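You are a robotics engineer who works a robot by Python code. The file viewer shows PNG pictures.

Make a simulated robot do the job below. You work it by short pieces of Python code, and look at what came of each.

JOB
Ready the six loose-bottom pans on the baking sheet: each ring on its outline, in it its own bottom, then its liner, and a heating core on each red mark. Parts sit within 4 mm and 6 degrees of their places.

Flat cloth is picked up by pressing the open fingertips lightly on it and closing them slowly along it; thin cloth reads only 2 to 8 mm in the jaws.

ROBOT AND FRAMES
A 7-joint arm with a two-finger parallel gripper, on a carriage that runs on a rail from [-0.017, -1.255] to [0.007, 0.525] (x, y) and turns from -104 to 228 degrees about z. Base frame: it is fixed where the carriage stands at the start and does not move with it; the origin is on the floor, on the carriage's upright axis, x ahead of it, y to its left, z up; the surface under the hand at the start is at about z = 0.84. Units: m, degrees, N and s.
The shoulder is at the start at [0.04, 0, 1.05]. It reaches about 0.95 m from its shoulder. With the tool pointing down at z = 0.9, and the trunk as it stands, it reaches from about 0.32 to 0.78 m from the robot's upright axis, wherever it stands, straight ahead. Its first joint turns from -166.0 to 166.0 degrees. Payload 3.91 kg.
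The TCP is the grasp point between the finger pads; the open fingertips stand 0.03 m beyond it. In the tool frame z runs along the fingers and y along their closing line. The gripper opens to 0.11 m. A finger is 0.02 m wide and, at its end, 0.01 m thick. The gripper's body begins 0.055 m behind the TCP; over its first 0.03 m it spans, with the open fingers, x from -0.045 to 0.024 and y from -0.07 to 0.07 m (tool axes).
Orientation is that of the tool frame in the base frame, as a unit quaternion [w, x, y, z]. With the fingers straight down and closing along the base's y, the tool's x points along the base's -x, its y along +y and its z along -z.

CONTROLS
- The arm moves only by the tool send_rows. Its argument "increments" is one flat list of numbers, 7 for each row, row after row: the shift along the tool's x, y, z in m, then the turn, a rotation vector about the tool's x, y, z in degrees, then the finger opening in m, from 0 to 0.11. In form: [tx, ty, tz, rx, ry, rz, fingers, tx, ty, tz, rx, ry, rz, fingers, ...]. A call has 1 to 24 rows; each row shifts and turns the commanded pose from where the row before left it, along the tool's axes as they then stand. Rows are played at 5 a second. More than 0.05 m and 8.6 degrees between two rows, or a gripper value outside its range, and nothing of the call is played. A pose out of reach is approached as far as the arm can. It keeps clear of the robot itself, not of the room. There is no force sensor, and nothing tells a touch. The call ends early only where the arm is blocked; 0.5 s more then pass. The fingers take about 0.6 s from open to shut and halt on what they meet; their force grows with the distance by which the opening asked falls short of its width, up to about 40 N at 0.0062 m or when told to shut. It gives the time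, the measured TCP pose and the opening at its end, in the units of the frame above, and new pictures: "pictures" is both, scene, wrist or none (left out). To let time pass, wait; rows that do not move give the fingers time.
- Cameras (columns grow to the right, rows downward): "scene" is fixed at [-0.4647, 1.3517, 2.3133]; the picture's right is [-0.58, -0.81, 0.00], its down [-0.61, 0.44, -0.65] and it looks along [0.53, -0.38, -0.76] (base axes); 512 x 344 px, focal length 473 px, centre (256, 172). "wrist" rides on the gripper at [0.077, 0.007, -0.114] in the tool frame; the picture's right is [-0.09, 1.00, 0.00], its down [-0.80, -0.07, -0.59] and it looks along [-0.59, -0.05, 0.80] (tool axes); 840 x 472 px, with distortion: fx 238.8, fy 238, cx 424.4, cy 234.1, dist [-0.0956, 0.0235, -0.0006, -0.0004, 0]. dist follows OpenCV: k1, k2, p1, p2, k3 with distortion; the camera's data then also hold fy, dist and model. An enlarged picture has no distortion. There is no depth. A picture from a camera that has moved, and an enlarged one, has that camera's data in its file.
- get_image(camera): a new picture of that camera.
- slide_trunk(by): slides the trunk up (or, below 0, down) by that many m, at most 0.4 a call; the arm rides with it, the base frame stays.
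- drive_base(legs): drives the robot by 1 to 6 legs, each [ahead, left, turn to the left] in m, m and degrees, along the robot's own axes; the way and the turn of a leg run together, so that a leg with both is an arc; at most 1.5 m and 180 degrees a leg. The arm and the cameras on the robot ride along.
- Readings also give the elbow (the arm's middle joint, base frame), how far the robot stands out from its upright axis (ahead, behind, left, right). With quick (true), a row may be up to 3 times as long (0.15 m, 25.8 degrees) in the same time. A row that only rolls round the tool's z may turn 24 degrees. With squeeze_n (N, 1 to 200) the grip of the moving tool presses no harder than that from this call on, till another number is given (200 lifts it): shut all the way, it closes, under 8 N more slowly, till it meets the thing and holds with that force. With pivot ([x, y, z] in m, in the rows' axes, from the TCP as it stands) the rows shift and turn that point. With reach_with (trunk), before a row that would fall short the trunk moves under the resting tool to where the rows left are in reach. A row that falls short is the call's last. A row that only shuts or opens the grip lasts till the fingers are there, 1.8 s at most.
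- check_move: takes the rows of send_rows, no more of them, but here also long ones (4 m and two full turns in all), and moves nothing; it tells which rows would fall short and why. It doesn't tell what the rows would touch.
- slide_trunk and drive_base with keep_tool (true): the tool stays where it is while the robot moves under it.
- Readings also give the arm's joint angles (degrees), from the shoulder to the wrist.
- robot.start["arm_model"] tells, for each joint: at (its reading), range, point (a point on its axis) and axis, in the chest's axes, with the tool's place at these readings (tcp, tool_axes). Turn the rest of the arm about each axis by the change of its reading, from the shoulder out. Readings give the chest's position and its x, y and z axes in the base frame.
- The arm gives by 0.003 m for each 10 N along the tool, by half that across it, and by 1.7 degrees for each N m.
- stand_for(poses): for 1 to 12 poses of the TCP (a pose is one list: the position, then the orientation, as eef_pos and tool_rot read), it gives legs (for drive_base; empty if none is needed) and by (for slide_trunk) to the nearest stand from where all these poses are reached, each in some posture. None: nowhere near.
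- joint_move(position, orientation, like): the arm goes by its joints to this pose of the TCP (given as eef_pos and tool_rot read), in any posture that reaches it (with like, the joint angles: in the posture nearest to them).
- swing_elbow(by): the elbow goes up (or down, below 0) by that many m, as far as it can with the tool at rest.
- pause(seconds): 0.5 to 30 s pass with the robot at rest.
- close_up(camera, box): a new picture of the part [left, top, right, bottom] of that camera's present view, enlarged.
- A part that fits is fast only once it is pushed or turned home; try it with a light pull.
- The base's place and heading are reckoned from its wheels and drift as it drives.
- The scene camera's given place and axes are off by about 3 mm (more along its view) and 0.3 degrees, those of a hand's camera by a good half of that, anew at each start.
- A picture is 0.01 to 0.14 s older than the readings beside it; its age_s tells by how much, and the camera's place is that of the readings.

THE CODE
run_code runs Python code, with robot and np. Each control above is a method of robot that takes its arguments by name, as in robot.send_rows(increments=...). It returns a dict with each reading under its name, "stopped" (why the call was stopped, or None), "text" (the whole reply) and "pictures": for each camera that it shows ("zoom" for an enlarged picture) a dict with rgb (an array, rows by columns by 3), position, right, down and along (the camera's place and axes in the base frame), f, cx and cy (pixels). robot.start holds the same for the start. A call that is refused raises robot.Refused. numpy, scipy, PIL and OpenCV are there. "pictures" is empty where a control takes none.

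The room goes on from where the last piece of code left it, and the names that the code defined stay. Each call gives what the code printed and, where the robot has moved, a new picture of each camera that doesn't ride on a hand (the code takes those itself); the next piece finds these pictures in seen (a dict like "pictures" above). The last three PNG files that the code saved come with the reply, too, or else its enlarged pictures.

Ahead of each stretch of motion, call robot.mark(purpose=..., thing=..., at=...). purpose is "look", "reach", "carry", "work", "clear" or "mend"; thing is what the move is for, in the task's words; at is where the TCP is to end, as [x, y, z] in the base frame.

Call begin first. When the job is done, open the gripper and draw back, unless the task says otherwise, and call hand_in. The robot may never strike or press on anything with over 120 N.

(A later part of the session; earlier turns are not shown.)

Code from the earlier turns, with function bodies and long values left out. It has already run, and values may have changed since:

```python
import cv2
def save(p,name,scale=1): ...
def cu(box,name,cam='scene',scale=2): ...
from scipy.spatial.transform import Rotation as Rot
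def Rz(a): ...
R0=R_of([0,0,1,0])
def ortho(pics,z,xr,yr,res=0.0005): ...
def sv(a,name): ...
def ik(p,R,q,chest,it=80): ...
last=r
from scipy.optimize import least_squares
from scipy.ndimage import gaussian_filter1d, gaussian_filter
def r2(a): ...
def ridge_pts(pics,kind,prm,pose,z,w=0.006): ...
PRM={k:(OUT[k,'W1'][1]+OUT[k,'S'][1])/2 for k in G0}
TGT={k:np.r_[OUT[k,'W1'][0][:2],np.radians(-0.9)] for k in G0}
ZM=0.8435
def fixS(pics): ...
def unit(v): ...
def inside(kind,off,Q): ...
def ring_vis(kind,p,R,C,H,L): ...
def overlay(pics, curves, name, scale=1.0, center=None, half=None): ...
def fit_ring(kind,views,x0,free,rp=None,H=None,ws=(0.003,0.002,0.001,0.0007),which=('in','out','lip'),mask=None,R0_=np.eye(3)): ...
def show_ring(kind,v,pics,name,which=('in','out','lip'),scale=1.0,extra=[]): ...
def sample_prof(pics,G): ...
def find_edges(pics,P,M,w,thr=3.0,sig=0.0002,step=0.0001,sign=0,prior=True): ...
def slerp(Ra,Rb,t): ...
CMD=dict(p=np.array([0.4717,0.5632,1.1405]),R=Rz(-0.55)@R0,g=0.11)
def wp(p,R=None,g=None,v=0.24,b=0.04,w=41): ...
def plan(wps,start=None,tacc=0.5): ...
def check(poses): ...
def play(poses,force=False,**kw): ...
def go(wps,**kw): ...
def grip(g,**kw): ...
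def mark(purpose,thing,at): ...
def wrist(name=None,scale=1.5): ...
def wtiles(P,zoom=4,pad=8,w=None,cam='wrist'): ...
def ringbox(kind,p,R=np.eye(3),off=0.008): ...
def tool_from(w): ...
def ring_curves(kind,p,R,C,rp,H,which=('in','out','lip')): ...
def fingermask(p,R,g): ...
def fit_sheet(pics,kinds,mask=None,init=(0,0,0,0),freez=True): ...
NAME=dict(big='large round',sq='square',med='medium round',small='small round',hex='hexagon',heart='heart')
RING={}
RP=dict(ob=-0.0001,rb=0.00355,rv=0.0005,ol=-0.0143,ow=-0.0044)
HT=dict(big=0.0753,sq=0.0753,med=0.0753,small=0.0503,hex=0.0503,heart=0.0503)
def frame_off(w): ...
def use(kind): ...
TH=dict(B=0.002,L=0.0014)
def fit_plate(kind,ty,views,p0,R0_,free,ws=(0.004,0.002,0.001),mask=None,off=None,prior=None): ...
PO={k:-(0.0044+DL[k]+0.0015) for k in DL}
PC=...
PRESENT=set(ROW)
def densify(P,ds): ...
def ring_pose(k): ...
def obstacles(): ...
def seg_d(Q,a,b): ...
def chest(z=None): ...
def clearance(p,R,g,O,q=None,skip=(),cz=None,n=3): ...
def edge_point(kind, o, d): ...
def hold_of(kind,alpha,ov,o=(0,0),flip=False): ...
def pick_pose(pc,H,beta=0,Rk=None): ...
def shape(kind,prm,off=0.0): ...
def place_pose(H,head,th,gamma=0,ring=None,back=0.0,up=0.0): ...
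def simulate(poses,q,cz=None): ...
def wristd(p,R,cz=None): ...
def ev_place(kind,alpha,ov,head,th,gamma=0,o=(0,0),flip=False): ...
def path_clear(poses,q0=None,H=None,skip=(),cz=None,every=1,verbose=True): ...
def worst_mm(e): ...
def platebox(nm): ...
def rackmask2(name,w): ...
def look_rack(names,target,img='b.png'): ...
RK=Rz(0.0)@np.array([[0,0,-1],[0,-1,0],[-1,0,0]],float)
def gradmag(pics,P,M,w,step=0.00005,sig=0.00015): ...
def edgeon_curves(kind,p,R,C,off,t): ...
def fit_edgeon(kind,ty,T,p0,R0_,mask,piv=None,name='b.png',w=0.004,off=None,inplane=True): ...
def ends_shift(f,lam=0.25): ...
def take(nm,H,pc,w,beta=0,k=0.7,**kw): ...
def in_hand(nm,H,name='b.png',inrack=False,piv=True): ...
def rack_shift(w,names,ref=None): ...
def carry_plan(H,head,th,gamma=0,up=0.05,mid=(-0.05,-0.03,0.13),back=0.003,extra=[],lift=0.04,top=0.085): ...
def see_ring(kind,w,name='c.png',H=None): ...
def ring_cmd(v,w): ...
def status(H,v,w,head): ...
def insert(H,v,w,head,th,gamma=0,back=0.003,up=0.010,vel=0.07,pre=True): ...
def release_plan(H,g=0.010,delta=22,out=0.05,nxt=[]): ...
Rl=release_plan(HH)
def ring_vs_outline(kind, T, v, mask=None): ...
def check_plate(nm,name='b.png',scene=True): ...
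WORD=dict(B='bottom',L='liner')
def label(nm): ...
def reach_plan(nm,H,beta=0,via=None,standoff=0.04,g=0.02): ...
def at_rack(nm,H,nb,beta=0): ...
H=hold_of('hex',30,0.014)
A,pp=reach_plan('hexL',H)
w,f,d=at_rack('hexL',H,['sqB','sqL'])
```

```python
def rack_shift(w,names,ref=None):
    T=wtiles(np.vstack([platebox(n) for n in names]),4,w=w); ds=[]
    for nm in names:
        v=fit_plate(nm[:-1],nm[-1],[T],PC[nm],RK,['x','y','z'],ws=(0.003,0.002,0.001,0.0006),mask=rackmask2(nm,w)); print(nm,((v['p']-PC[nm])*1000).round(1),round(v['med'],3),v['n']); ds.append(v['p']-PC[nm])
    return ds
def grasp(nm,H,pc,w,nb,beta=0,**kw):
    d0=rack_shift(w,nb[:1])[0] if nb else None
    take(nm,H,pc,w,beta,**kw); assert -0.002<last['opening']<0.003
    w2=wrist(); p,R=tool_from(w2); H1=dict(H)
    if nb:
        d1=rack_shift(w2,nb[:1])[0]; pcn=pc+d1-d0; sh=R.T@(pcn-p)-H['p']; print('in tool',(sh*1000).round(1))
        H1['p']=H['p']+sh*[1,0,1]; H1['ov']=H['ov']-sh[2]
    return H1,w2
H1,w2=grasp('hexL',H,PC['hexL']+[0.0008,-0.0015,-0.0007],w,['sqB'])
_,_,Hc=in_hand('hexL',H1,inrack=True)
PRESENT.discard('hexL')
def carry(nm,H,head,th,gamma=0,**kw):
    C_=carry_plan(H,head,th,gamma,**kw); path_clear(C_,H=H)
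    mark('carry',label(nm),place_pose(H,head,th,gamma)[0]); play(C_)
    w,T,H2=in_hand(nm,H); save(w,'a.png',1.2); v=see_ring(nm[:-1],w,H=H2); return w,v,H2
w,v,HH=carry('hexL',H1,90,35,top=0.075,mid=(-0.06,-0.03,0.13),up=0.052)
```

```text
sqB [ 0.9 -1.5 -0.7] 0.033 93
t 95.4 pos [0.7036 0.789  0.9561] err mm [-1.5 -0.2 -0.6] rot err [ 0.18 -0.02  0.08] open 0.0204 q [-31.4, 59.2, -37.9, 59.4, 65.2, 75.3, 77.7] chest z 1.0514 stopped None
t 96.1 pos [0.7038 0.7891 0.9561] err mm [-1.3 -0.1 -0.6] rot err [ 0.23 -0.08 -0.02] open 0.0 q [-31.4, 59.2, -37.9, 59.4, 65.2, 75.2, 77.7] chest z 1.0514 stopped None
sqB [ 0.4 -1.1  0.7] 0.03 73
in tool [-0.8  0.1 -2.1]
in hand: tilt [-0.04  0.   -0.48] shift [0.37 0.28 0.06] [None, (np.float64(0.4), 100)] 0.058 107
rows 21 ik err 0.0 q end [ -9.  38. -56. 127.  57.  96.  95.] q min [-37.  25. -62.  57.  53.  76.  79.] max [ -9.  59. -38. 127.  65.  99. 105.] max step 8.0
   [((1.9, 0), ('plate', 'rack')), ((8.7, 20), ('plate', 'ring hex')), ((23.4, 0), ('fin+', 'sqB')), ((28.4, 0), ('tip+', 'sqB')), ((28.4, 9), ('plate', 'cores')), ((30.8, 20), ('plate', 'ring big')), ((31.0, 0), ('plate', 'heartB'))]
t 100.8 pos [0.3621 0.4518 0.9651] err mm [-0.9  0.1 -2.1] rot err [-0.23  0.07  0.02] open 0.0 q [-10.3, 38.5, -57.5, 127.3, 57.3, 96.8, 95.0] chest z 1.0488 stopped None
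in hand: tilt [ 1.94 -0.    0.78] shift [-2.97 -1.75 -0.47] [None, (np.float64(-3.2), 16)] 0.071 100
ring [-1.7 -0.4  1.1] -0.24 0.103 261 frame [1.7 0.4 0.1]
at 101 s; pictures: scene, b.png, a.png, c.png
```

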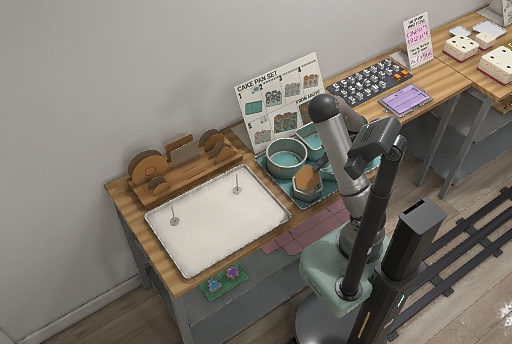

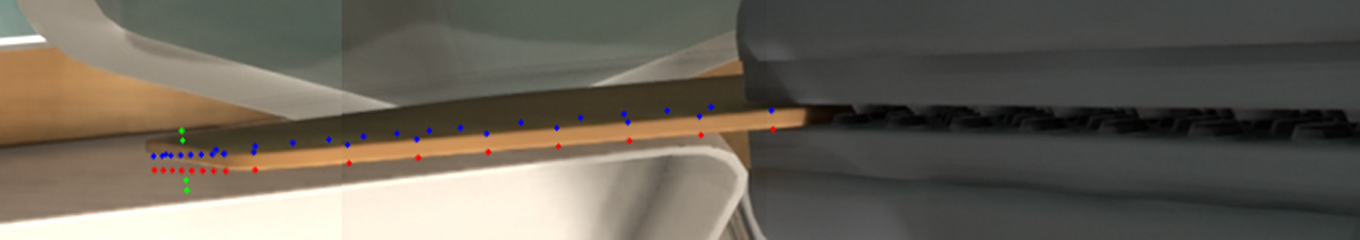

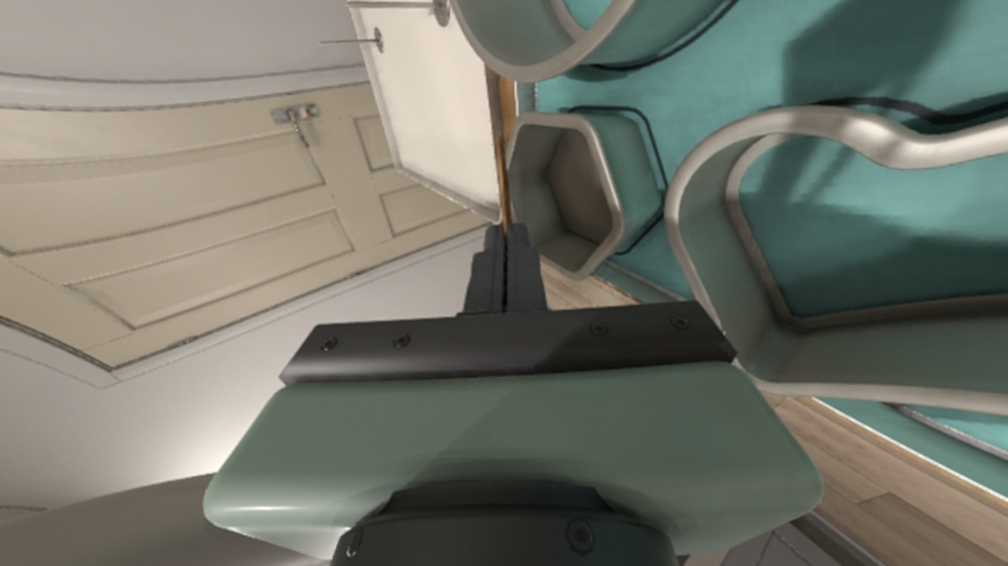

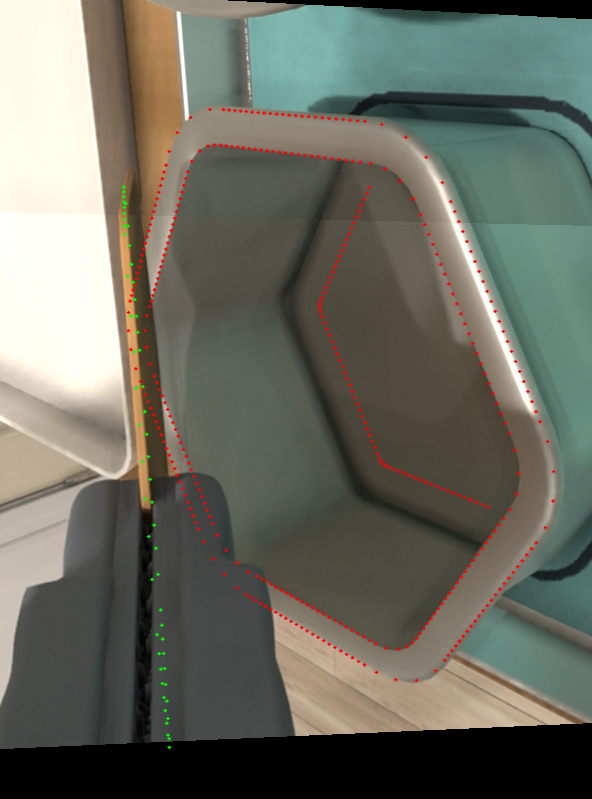

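```python
import inspect
def fit_held(kind,ty,T,p0,R0_,mask,piv,name='b.png'):
    # coarse search that also scores the far silhouette, then the fine fit
    C=np.array(T[0]['position']); off=PO[kind]; t=TH[ty]; n=R0_[:,2]
    B,m,fc,h=edgeon_curves(kind,p0,R0_,C,off,t); vis=mask(B,C); sel=vis&(np.abs(fc)>0.2); B=B[sel]; near=fc[sel]>0; sd=np.sign((C-p0)@n)
    tt,G=gradmag(T,B,np.tile(n,(len(B),1)),0.008); G=np.minimum(G,100); i=np.arange(len(B))
    e=unit(p0-piv); e=unit(e-n*(e@n)); l=np.cross(n,e); a=(B-piv)@l; b=(B-piv)@e; best=(-1,); j=lambda x: np.clip(((x-tt[0])/0.00005).round().astype(int),0,len(tt)-1)
    for d in np.arange(-0.0007,0.00071,0.0001):
        for sa in np.radians(np.arange(-1.6,1.61,0.2)):
            for sb in np.radians(np.arange(-2.5,2.51,0.125)):
                s=d+sa*a+sb*b; g1=G[i,j(s-sd*t/2)]; g2=G[i,j(s+sd*t/2)]
                sc=(g1*near).sum()+g2.sum()+np.sqrt(g1*g2)[near].sum()*0.5
                sc*=1-0.03*np.degrees(np.hypot(sa,sb))
                if sc>best[0]: best=(sc,d,sa,sb)
    _,d,sa,sb=best; D=Rot.from_rotvec(np.cross(l,n)*sa+np.cross(e,n)*sb).as_matrix(); p=piv+D@(p0-piv)+n*d; R=D@R0_
    return fit_fine(kind,ty,T,p,R,mask,name)
def fit_fine(kind,ty,T,p,R,mask,name):
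    C=np.array(T[0]['position']); off=PO[kind]; t=TH[ty]
    def get(x): return p+R@x[:3],R@Rot.from_rotvec([x[3],x[4],0]).as_matrix()
    def curves(x):
        pp,RR=get(x); B,m,fc,h=edgeon_curves(kind,pp,RR,C,off,t); return [(B-h,m),(B+h,m)],fc
    x=np.zeros(5)
    for ww in (0.0004,0.0003):
        cv,fc=curves(x); obs=[]
        for k,(P,M) in enumerate(cv):
            sel=mask(P,C)&((fc>0.1) if k==0 else (np.abs(fc)>0.1)); tq,ok,g=find_edges(T,P,M,ww,thr=10,sig=0.00012,step=0.00005); obs.append((P+M*tq[:,None],M,ok&sel&(np.abs(tq)<ww*1.3)))
        def res(x):
            cv,_=curves(x); return np.concatenate([((P-Q)*M).sum(1)[ok]*1000 for (P,_),(Q,M,ok) in zip(cv,obs)]+[x[:2]*1000*3])
        s=least_squares(res,x,loss='cauchy',f_scale=0.1,x_scale=0.001); x=s.x
    p,R=get(x); ends=[]
    Pd=densify(shape(kind,PRM[kind],off)[0],0.0003); Bd=np.c_[Pd,np.zeros(len(Pd))]@R.T+p; n=R[:,2]; e=unit(p-C); e=unit(e-n*(e@n)); l=np.cross(n,e); an=np.arctan2((Bd-C)@l,(Bd-C)@e)
    for sg,j in((1,an.argmax()),(-1,an.argmin())):
        E=Bd[j]; mm=unit(np.cross(n,E-C)); mm*=np.sign(mm@l)*sg
        if not mask(E[None],C)[0]: ends.append(None); continue
        ts=np.arange(-0.005,0.005,0.00005); G=E+mm*ts[None,:,None]+n*np.array([-0.0003,0,0.0003,-0.0025,0.0025])[:,None,None]; I=np.log(sample_prof(T,G)+12)
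        D=gaussian_filter1d(I[:3].mean(0),3,axis=0,order=1); Db=gaussian_filter1d(I[3:].mean(0),3,axis=0,order=1); g=np.linalg.norm(D,axis=1)-0.7*np.linalg.norm(Db,axis=1)
        j2=(g*np.exp(-0.5*(ts/0.002)**2))[10:-10].argmax()+10; ends.append((E,mm,ts[j2],g[j2]*2000))
    info=[None if q is None else (round(float(q[2])*1000,2),round(q[3])) for q in ends]
    B,m,fc,h=edgeon_curves(kind,p,R,C,off,t); vis=mask(B,C)
    im,cam=overlay(T,[((B-h)[vis&(fc>0)][::3],(255,0,0)),((B+h)[vis][::3],(0,0,255))]+[((q[0]+q[1]*q[2])[None]+n*np.array([-3,-2,2,3])[:,None]*0.001,(0,255,0)) for q in ends if q],None,1.0,center=p,half=(0.06,np.abs(an).max()*1.25))
    if name: sv(cv2.resize(np.rot90(im).copy(),None,fx=1.7,fy=1.7,interpolation=cv2.INTER_CUBIC),name)
    return dict(p=p,R=R,ends=ends,info=info,med=np.median(np.abs(s.fun)),n=len(s.fun))
def in_hand(nm,H,name='b.png',inrack=False):
    w=wrist(); p,R=tool_from(w); pc=p+R@H['p']; Rp=R@H['R']; k=nm[:-1]
    P=shape(k,PRM[k],PO[k]+0.008)[0]; T=wtiles(np.c_[P,np.zeros(len(P))]@Rp.T+pc,6,w=w,pad=12)
    def mask(P,C):
        Pl=(P-p)@R; Cl=(C-p)@R; ok=np.ones(len(P),bool)
        for t in np.linspace(0.05,1,60):
            Q=Cl+(Pl-Cl)*t; ok&=~((np.abs(Q[:,0])<0.0115)&(Q[:,2]<0.0315))&~((Q[:,0]<0.026)&(Q[:,2]<-0.053))
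        return ok&((P[:,2]>0.875) if inrack else True)
    f=fit_held(k,nm[-1],T,pc,Rp,mask,p+R@[0,0,0.024],name)
    s=ends_shift(f); H2=dict(H); H2.update(p=R.T@(f['p']+s-p),R=R.T@f['R'])
    print('in hand: tilt',np.degrees(Rot.from_matrix(H2['R']@H['R'].T).as_rotvec()).round(2),'shift',((H2['p']-H['p'])*1000).round(2),f['info'],round(f['med'],3),f['n'])
    return w,T,H2
w,T,HH=in_hand('hexL',H1)
FILLED={'hex'}
_fit_ring=fit_ring
def fit_ring(kind,views,x0,free,**kw):
    if kind in FILLED and 'which' not in kw: kw['which']=('in','out')
    return _fit_ring(kind,views,x0,free,**kw)
v=see_ring('hex',w,H=HH)
```

```text
in hand: tilt [ 0.14 -0.   -0.5 ] shift [0.42 0.13 0.06] [None, (0.45, 90)] 0.037 135
ring [-1.7 -0.4  1.1] -0.22 0.085 231 frame [1.7 0.4 0.1]
at 101 s; pictures: b.png, c.png
```

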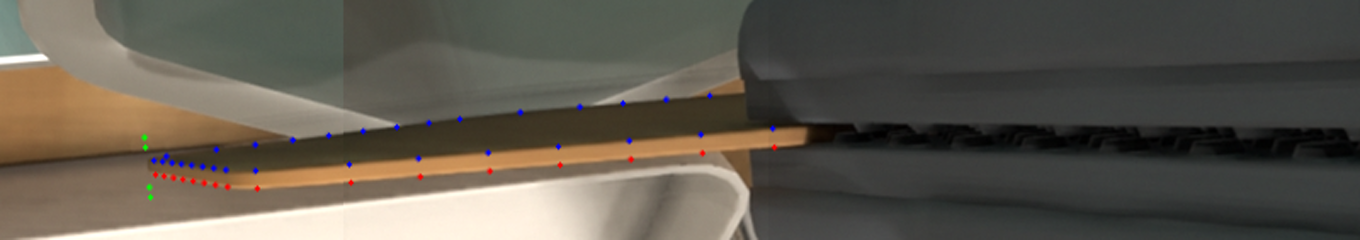

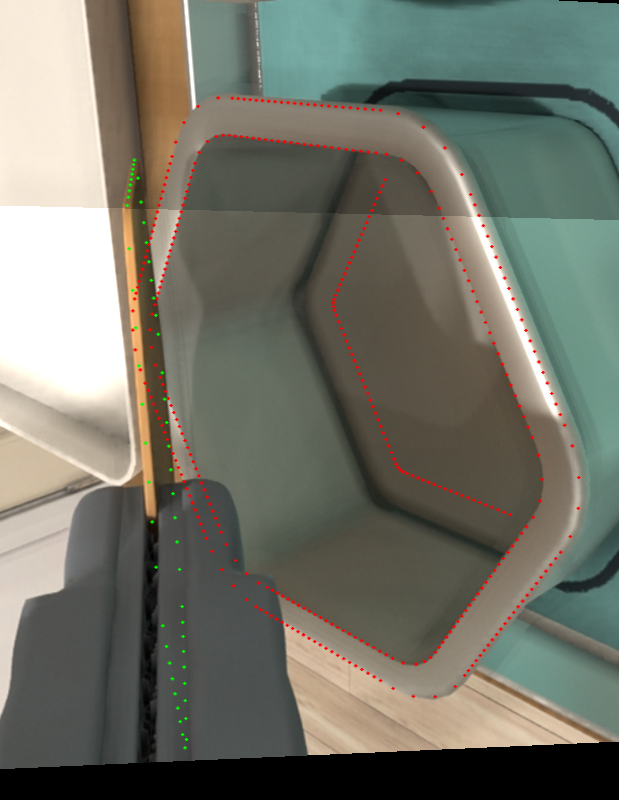

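```python
w,v=insert(HH,v,w,90,35,back=0.0015,up=0.0045)
```

```text
t 102.1 pos [0.3601 0.4541 0.9225] err mm [-2.3  0.8  1.3] rot err [ 0.05 -0.34  0.01] open 0.0 q [-6.8, 44.3, -53.0, 127.9, 61.1, 94.4, 90.0] chest z 1.0488 stopped None
ring [-0.  -4.7  5.2] -0.09 0.155 187 frame [ 1.9 -0.7 -2.2]
low edge: height 4.3, on lip by 8.9 | wall gap -4.2 | lateral 1.8 | finger-rim 11.5 | tilt 35.0
at 102 s; pictures: scene, c.png
```

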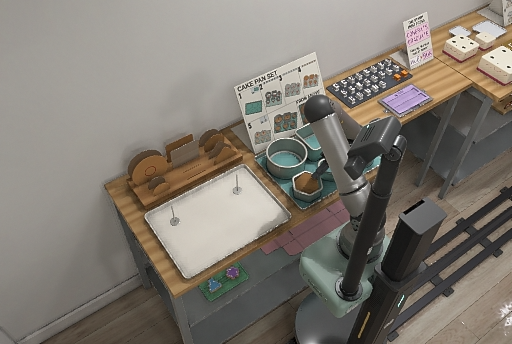

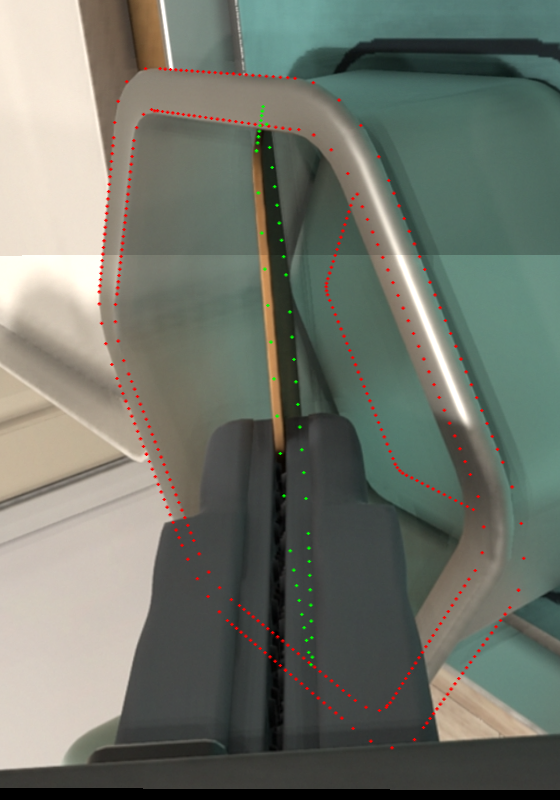

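```python
def ring_score2(kind,T,pr,Rr,mk,w,which):
    C=np.array(T[0]['position']); s=0
    for nm,(P,M) in ring_curves(kind,pr,Rr,C,RP,HT[kind],which).items():
        P=P[::2];M=M[::2]; t,ok,g=find_edges(T,P,M,w,thr=6,prior=False); ok&=(np.abs(t)<w)&mk[nm]; s+=(np.minimum(g,40)*(1-0.5*(t/w)**2))[ok].sum()
    return s
def see_ring(kind,w,name='c.png',H=None):
    use(kind); p,R=tool_from(w); rp,rR=ring_pose(kind); T=wtiles(ringbox(kind,rp,rR),4,w=w); fm=fingermask(p,R,max(last['opening'],0.0)); C=np.array(w['position'])
    def m(P,C):
        ok=fm(P,C)
        if H is not None:
            pc=p+R@H['p']; Rp=R@H['R']; n=Rp[:,2]
            for s in(-0.002,0,0.002):
                t=((pc+n*s-C)@n)/((P-C)@n); Q=C+(P-C)*t[:,None]; ok&=~((t>0)&(t<1)&(inside(kind,PO[kind],((Q-pc)@Rp)[:,:2])<0.003))
        return ok
    which=('in','out') if kind in FILLED else ('in','out','lip')
    mk={nm:m(P[::2],C)&(ring_vis(kind,rp,rR,C,HT[kind],P[::2]) if nm=='lip' else True) for nm,(P,M) in ring_curves(kind,rp,rR,C,RP,HT[kind],which).items()}
    g=np.arange(-3,3.1,1.5)/1000; c=sorted([(ring_score2(kind,T,rp+[a,b_,z],rR,mk,0.0009,which),a,b_,z) for a in g for b_ in g for z in(-0.0015,0,0.0015)])[::-1][:4]
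    fr=['x','y','z']+(['rz'] if kind in('sq','hex','heart') else []); vs=[]
    for _,a,b_,z in c:
        v=fit_ring(kind,[T],np.r_[rp+[a,b_,z],RING[kind][2]],fr,ws=(0.0009,0.0006,0.0004),mask=m,which=which); v['score']=ring_score2(kind,T,v['p'],v['R'],mk,0.0004,which); vs.append(v)
    v=max(vs,key=lambda v:v['score']*(1-0.02*abs(v['z']-rp[2])*1000))
    print('ring',((v['p']-rp)*1000).round(1),round(np.degrees(v['rz']-RING[kind][2]),2),round(v['med'],3),v['n'],'frame',(frame_off(w)[0]*1000).round(1),[(round(x['score']),((x['p']-rp)*1000).round(1).tolist()) for x in vs])
    ex=[]
    if H is not None:
        P=shape(kind,PRM[kind],PO[kind])[0]; ex=[(np.c_[P,np.zeros(len(P))][::3]@(R@H['R']).T+p+R@H['p'],(0,255,0))]
    show_ring(kind,v,T,name,which,extra=ex); return v
v=see_ring('hex',w,H=HH); status(HH,v,w,90)
```

```text
ring [-1.3  2.3  2.2] -0.03 0.05 216 frame [ 1.9 -0.7 -2.2] [(3253, [-1.3, 2.3, 2.2]), (3261, [-1.3, 2.3, 2.2]), (3253, [-1.3, 2.3, 2.2]), (1684, [3.3, -0.4, 2.1])]
low edge: height 7.2, on lip by 1.8 | wall gap 1.0 | lateral 0.4 | finger-rim 12.3 | tilt 35.0
at 102 s; pictures: c.png
```

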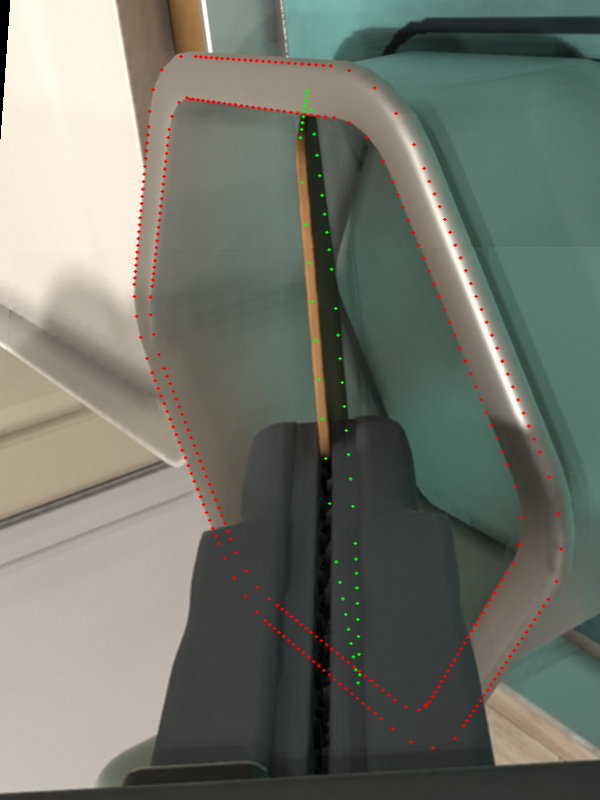

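```python
def finish(nm,H,v,w,head,th,gamma=0,back=0.001,up=0.003,g=0.010,delta=22,out=0.05,nudge=True):
    k=H['kind']; rg=(v['p']+frame_off(w)[0],Rz(np.degrees(v['rz'] if k in('sq','hex','heart') else RING[k][2])))
    if nudge:
        tp,tR=place_pose(H,head,th,gamma,ring=rg,back=back,up=up); print('nudge',((tp-CMD['p'])*1000).round(1)); go([wp(tp,tR,v=0.04)])
    Rl=release_plan(H,g,delta,out); mark('clear',label(nm),Rl[-1][0])
    play([(CMD['p'],CMD['R'],g)]+Rl); FILLED.add(k)
finish('hexL',HH,v,w,90,35)
check_plate('hexL')
```

```text
nudge [ 0.8  2.2 -2.7]
t 102.7 pos [0.3619 0.4563 0.9178] err mm [-1.3  0.8 -0.7] rot err [-0.2  -0.33 -0.18] open 0.0 q [-7.6, 45.4, -53.4, 128.0, 62.1, 94.7, 89.5] chest z 1.049 stopped None
t 104.9 pos [0.3635 0.4355 0.9618] err mm [ 0.7  1.8 -1.2] rot err [-0.24 -0.07  0.1 ] open 0.0102 q [-25.9, 34.5, -70.5, 129.5, 54.2, 79.9, 101.8] chest z 1.0491 stopped None
wrist ring [-0.4  3.2  0.5] 0.073 236 vs outline (array([-0.2,  3.6]), 36)
scene ring [0.7 0.8 0. ] 0.211 297 vs outline None
at 105 s; pictures: scene, b.png
```

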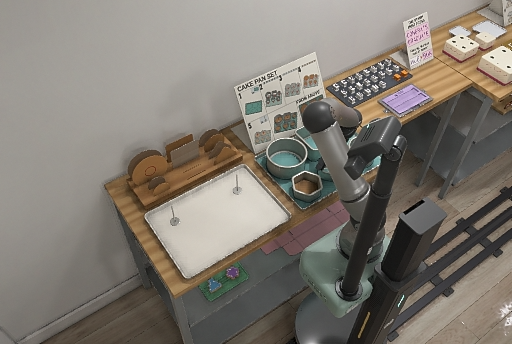

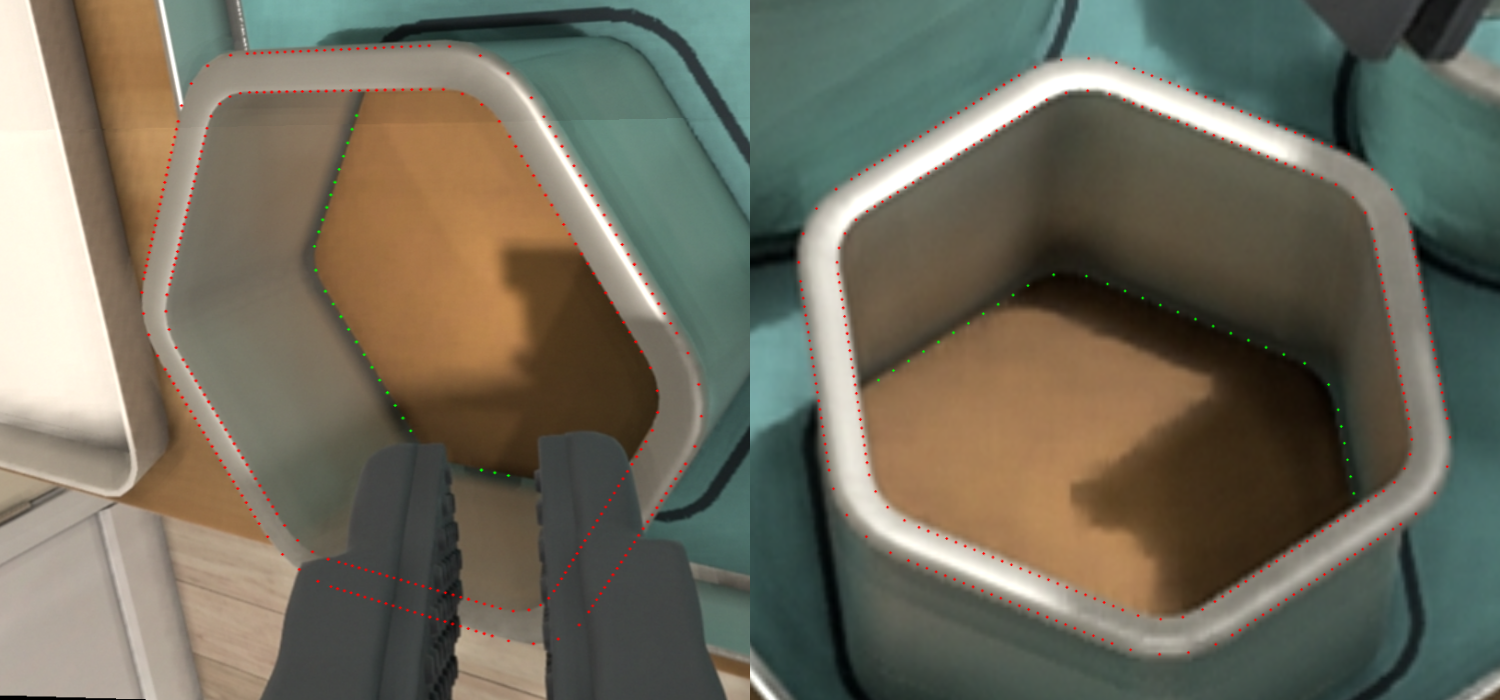

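```python
def foot(kind,name='a.png',cams=('wrist','scene'),res=0.0002):
    rp,rR=ring_pose(kind); ims=[]; h=np.abs(shape(kind,PRM[kind])[0]).max()+0.012; out={}
    for cam in cams:
        T=wtiles(ringbox(kind,rp,rR,0.012),5) if cam=='wrist' else fixS(wtiles(ringbox(kind,rp,rR,0.012),6,cam='scene',pad=3)); C=np.array(T[0]['position'])
        P,N=shape(kind,PRM[kind]); R=r2(TGT[kind][2]); P=P@R.T+TGT[kind][:2]; N=N@R.T; face=(N*unit(C[:2]-P)).sum(1)>0.15
        t=np.arange(-0.012,0.0071,0.0001); G=P[:,None]+N[:,None]*t[None,:,None]; I=sample_prof(T,np.concatenate([G,np.full(G.shape[:2]+(1,),ZM)],-1))
        strip=np.repeat(I[face].transpose(1,0,2),6,1); out[cam]=(T,I,face,N,t)
        im=np.clip(ortho(T,ZM,(rp[0]-h,rp[0]+h),(rp[1]-h,rp[1]+h),2*h/700)*1.3,0,255)[:700,:700]; ims.append(cv2.resize(im,(700,700)))
    sv(np.hstack(ims),name); return out
o=foot('hex')
for cam in o:
    T,I,face,N,t=o[cam]
    for a in np.arange(0,360,60):
        s=face&(N@[np.cos(np.radians(a-0.9)),np.sin(np.radians(a-0.9))]>0.999)
        if s.sum()>5:
            pr=np.median(I[s][:,:,1],0); j=gaussian_filter1d(pr,3).argmin(); print(cam,a,'outline at',round(t[j]*1000,1),np.round(pr[max(j-90,0):j+1:5]).astype(int))
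```

```text
wrist 0 outline at -1.8 [100 100  98  97  95  96  96  95  92  88  77  66  44  43  44  44  48  27
  19]
wrist 240 outline at -0.5 [102 102 100  97  88  69  68  72  74  75  75  76  79  82  84  79  43  29
  29]
wrist 300 outline at -1.6 [101  99  93  83  58  92 104 109 112 114 116 118 120 120 121 114  65  46
  46]
scene 60 outline at -0.6 [77 77 76 76 75 74 74 72 71 70 66 63 59 57 57 48 24  8  9]
scene 120 outline at -0.3 [49 48 47 46 45 44 43 42 41 40 40 38 36 34 34 31 17  8  7]
scene 180 outline at -0.1 [53 52 50 49 48 48 49 47 43 41 41 43 44 47 50 49 34 20 19]
at 105 s; pictures: a.png
```

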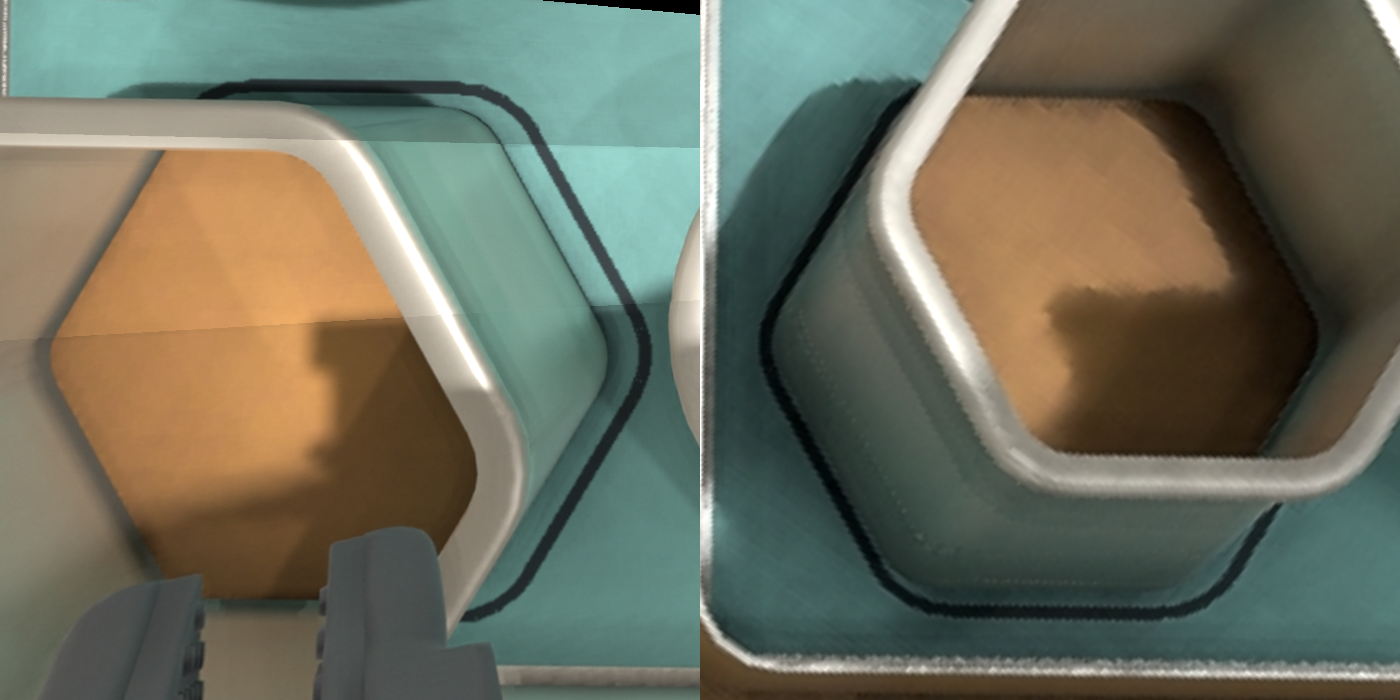

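```python
RING['hex']=TGT['hex']+np.r_[0.0,0.0034,RING['hex'][2]-TGT['hex'][2]]
use('hex'); rp,rR=ring_pose('hex'); loc=0.0539*np.array([0.5,-0.866]); pin=rp+rR@np.r_[loc,0.05+0.03-0.022]; Rt=rR@Rz(210)@R0
A=plan([wp(pin+[0,0,0.05],Rt,g=0.019,b=0.02),wp(pin,v=0.1)]); path_clear(A); print(check(A))
mark('mend','hexagon ring',pin); play(A)
def foot_off(kind,w=None,name='a.png',g0=None):
    # ring pose against its own outline, from the wrist picture
    use(kind); w=w or wrist(); v=see_ring(kind,w,'b.png'); T=wtiles(ringbox(kind,*ring_pose(kind),0.012),4,w=w); fm=fingermask(*tool_from(w),max(last['opening'],0))
    ks=[k for k in TGT]; TS=wtiles(np.vstack([ringbox(k,np.r_[TGT[k][:2],ZM]) for k in ks]),3,w=w); tg,zm=fit_sheet(TS+T,ks,fm)
    d=v['p'][:2]-tg[kind][:2]; print(kind,'vs sheet',(d*1000).round(2),'z',round((v['z']-zm)*1000,1),'vs own outline',ring_vs_outline(kind,T,v)); return w,v,d
w,v,d=foot_off('hex'); o=foot('hex',cams=('wrist',))
```

```text
rows 10 ik err 0.0 q end [-48.  37. -71. 135.  54.  45.  89.] q min [-55.  33. -81. 129.  46.  45.  89.] max [-27.  37. -71. 135.  54.  79. 102.] max step 6.0
   [((5.1, 8), ('tip-', 'ring hex')), ((6.1, 8), ('tip+', 'ring hex')), ((9.9, 9), ('fin-', 'ring hex')), ((10.2, 9), ('fin+', 'ring hex')), ((13.7, 9), ('tip-', 'table')), ((13.9, 9), ('tip+', 'table')), ((17.0, 8), ('tip+', 'ring heart'))]
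every row is in reach
t 107.3 pos [0.3894 0.4584 0.9005] err mm [-0.6  0.4 -1. ] rot err [-0.03  0.11  0.22] open 0.0193 q [-48.5, 37.8, -70.6, 134.9, 54.2, 45.4, 88.8] chest z 1.0503 stopped None
ring [-2.1  1.1 -0.7] 0.02 0.068 196 frame [ 1.  -1.5  1.5] [(3091, [-2.0, 1.1, -0.7]), (2970, [-1.9, 0.9, -0.5]), (3015, [-2.0, 1.0, -0.5]), (3093, [-2.1, 1.1, -0.7])]
sheet [-1.53  0.9  -0.3 ] 0.04 med 0.12 [('sq', 9), ('hex', 25), ('heart', 15), ('med', 13)]
hex vs sheet [-0.42  3.69] z -0.4 vs own outline (array([-0.0005404 ,  0.00359588]), 26)
at 107 s; pictures: scene, b.png, a.png
```

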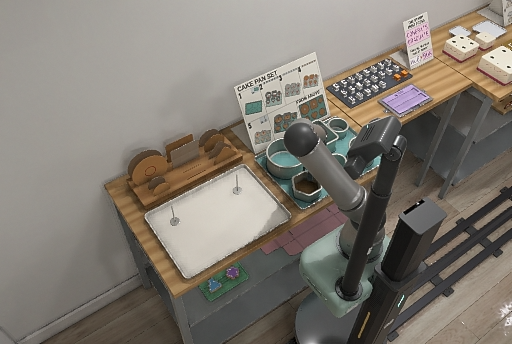

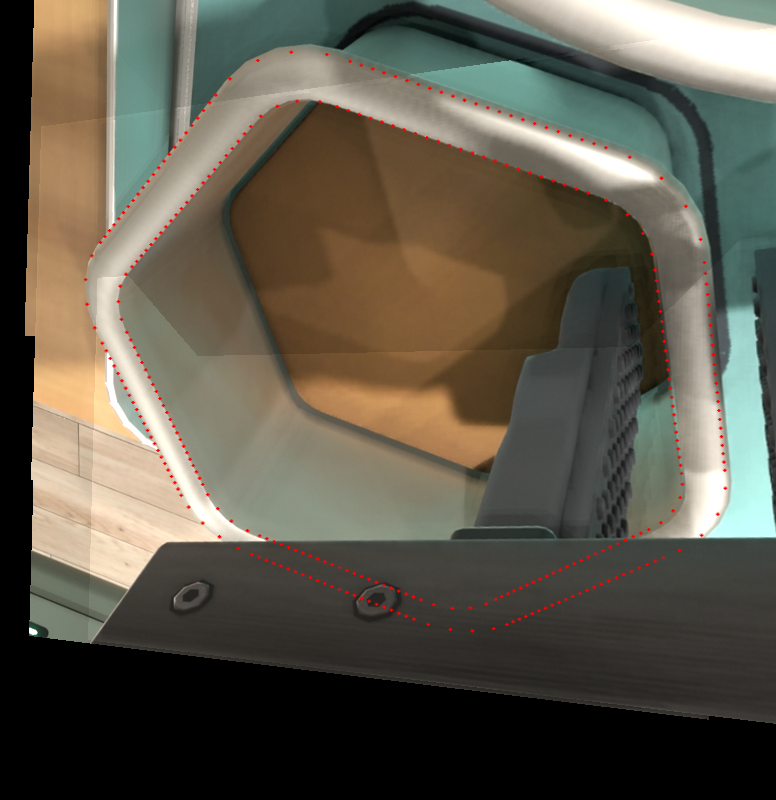

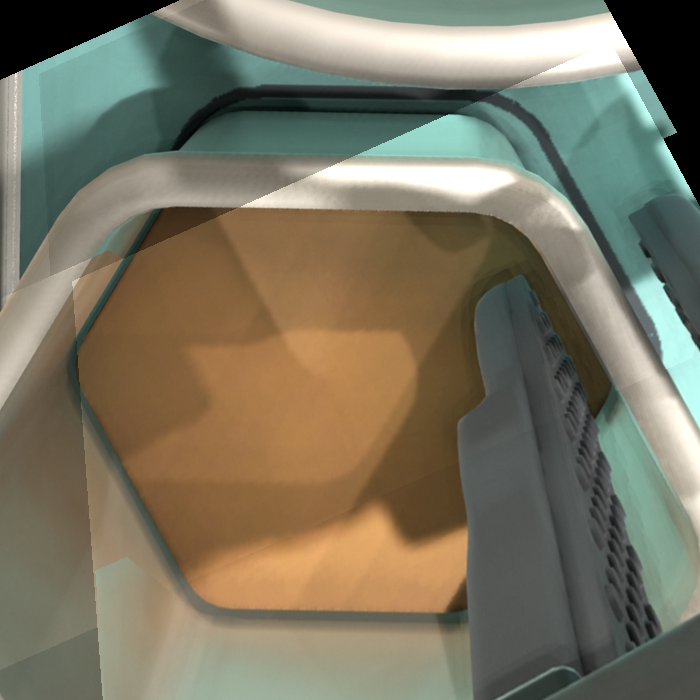

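```python
p,R=tool_from(w); rim=v['p']+v['R']@np.r_[loc,0.05]; e=((p-rim)@R[:,1])*R[:,1]; print('closing shifts ring by',(e*1000).round(1))
mv=np.r_[-d,0]-e*[1,1,0]; print(mv*1000)
play([(CMD['p'],CMD['R'],0.0)]+plan([wp(CMD['p']+mv,v=0.015,g=0.0)]))
RING['hex'][:2]=TGT['hex'][:2]
w,v,d=foot_off('hex')
```

```text
closing shifts ring by [ 0.1 -0.2  0. ]
[ 0.32708473 -3.51791225  0.        ]
t 108.4 pos [0.3887 0.457  0.9009] err mm [-1.7  2.5 -0.6] rot err [ 0.3   0.2  -0.01] open 0.007 q [-47.9, 37.7, -70.5, 134.8, 54.0, 45.8, 88.5] chest z 1.0503 stopped None
ring [-2.9  2.  -0. ] -0.27 0.055 158 frame [ 2.1 -2.2 -0.6] [(2682, [-3.0, 2.0, -0.0]), (2682, [-3.0, 2.0, -0.0]), (2681, [-3.0, 2.0, -0.0]), (2705, [-2.9, 2.0, -0.0])]
sheet [-1.54  0.85  1.42] 0.04 med 0.07 [('sq', 7), ('hex', 12), ('heart', 15), ('med', 13)]
hex vs sheet [-1.3   1.23] z -1.4 vs own outline None
at 108 s; pictures: scene, b.png
```

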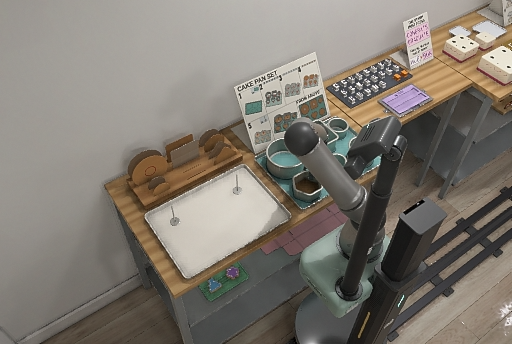

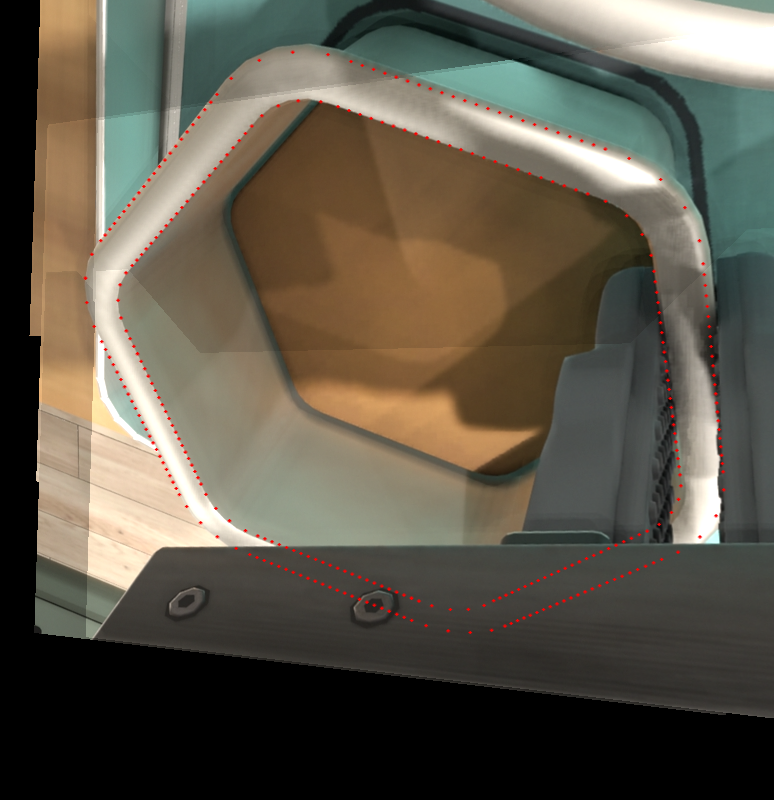

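```python
mv=np.array([0.0007,-0.0014,0]); A=plan([wp(CMD['p']+mv,v=0.015,g=0.0)])
play(A); mark('clear','hexagon ring',CMD['p']+[0,0,0.05]); grip(0.016)
w,v,d=foot_off('hex'); o=foot('hex')
RING['hex']=TGT['hex']+np.r_[d,0]
O=obstacles()
def ev_pick(nm,alpha,ov,beta=0,o=(0,0),flip=False,cz=None):
    H=hold_of(nm[:-1],alpha,ov,o,flip); p,R=pick_pose(PC[nm],H,beta); out=[]
    q,e=ik(p,R,[-20,70,-30,30,60,80,80],chest(cz)); 
    print(nm,'a',alpha,'b',beta,'tcp',p.round(3),'wrist',(p-R[:,2]*.205).round(3),'d',wristd(p,R,cz).round(4),'lifted',wristd(p+[0,0,0.035],R,cz).round(4),'hover',wristd(p-R[:,2]*0.035,R,cz).round(4),q.round(0),round(e*1000,1),[(float(a),b,c) for a,b,c in clearance(p,R,0.02,O,q,skip=[nm],cz=cz)])
for a,b in((0,0),(0,5),(20,0),(30,0),(45,0)):
    ev_pick('sqB',a,0.013,b,o=(-0.05,0.0 if a==0 else 0.03))
for a,b in((20,6),(30,4),(45,3),(55,2)):
    ev_pick('sqL',a,0.013,b,o=(-0.05,0.035))
```

```text
t 108.8 pos [0.3901 0.4546 0.9007] err mm [-1.   1.5 -0.8] rot err [0.5  0.36 0.1 ] open 0.007 q [-47.2, 37.8, -70.2, 134.5, 54.0, 46.0, 88.2] chest z 1.0503 stopped None
t 109.4 pos [0.3913 0.4534 0.8993] err mm [ 0.2  0.3 -2.2] rot err [ 0.17 -0.19  0.1 ] open 0.0164 q [-47.4, 37.7, -70.3, 134.6, 54.2, 45.5, 88.0] chest z 1.0502 stopped None
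ring [-2.3 -0.2 -0.2] 0.1 0.082 189 frame [ 1.9 -1.3  0.7] [(3053, [-2.3, -0.2, -0.2]), (3051, [-2.3, -0.2, -0.2]), (3054, [-2.3, -0.2, -0.2]), (2807, [-2.0, -0.6, 0.4])]
sheet [-2.2   0.87  0.67] -0.06 med 0.1 [('sq', 5), ('hex', 13), ('heart', 17), ('med', 12)]
hex vs sheet [-0.22 -1.17] z -0.8 vs own outline (array([-0.0008039 , -0.00135208]), 13)
sqB a 0 b 0 tcp [0.743 0.824 0.989] wrist [0.743 0.824 1.194] d 0.7709 lifted 0.7782 hover 0.7782 [-28.  74. -47.  14.  45.  94. 108.] 22.8 [(20.2, 'tip+', 'sqL'), (22.8, 'fin+', 'sqL'), (50.2, 'tip-', 'sqL')]
sqB a 0 b 5 tcp [0.741 0.824 0.989] wrist [0.724 0.824 1.194] d 0.7527 lifted 0.7602 hover 0.7574 [-31.  72. -46.  21.  42.  88. 106.] 7.7 [(20.2, 'tip+', 'sqL'), (25.8, 'fin+', 'sqL'), (49.6, 'tip-', 'sqL')]
sqB a 20 b 0 tcp [0.743 0.784 0.988] wrist [0.743 0.714 1.181] d 0.7331 lifted 0.7401 hover 0.7367 [-25.  67. -36.  31.  53.  85.  95.] 0.0 [(19.7, 'fin+', 'sqL'), (20.2, 'tip+', 'sqL'), (50.2, 'tip-', 'sqL')]
sqB a 30 b 0 tcp [0.743 0.779 0.987] wrist [0.743 0.676 1.165] d 0.7217 lifted 0.728 hover 0.7237 [-23.  64. -32.  40.  59.  81.  87.] 0.0 [(18.2, 'fin+', 'sqL'), (20.2, 'tip+', 'sqL'), (50.2, 'tip-', 'sqL')]
sqB a 45 b 0 tcp [0.743 0.77  0.984] wrist [0.743 0.625 1.129] d 0.7081 lifted 0.7129 hover 0.7084 [-18.  62. -24.  47.  68.  79.  78.] 0.0 [(17.2, 'fin+', 'sqL'), (20.2, 'tip+', 'sqL'), (38.0, 'forearm', 'card')]
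sqL a 20 b 6 tcp [0.781 0.779 0.988] wrist [0.76  0.709 1.18 ] d 0.7473 lifted 0.7541 hover 0.7474 [-19.  75. -37.  13.  54.  85. 101.] 2.4 [(16.4, 'fin-', 'sqB'), (18.9, 'tip-', 'sqB'), (40.9, 'body', 'wall')]
sqL a 30 b 4 tcp [0.782 0.774 0.987] wrist [0.768 0.671 1.164] d 0.7441 lifted 0.7503 hover 0.7438 [-15.  76. -32.  12.  60.  85.  99.] 0.2 [(16.7, 'fin-', 'sqB'), (19.3, 'tip-', 'sqB'), (38.1, 'body', 'wall')]
sqL a 45 b 3 tcp [0.782 0.765 0.984] wrist [0.772 0.62  1.129] d 0.7353 lifted 0.7399 hover 0.7339 [-13.  71. -24.  29.  68.  81.  86.] 0.0 [(17.2, 'fin-', 'sqB'), (19.5, 'tip-', 'sqB'), (22.8, 'forearm', 'card')]
sqL a 55 b 2 tcp [0.783 0.758 0.982] wrist [0.776 0.59  1.1  ] d 0.7335 lifted 0.7367 hover 0.732 [-10.  72. -19.  31.  74.  82.  81.] 0.0 [(-11.6, 'forearm', 'card'), (-7.6, 'wrist', 'card'), (19.0, 'fin-', 'sqB')]
at 109 s; pictures: scene, b.png, a.png
```

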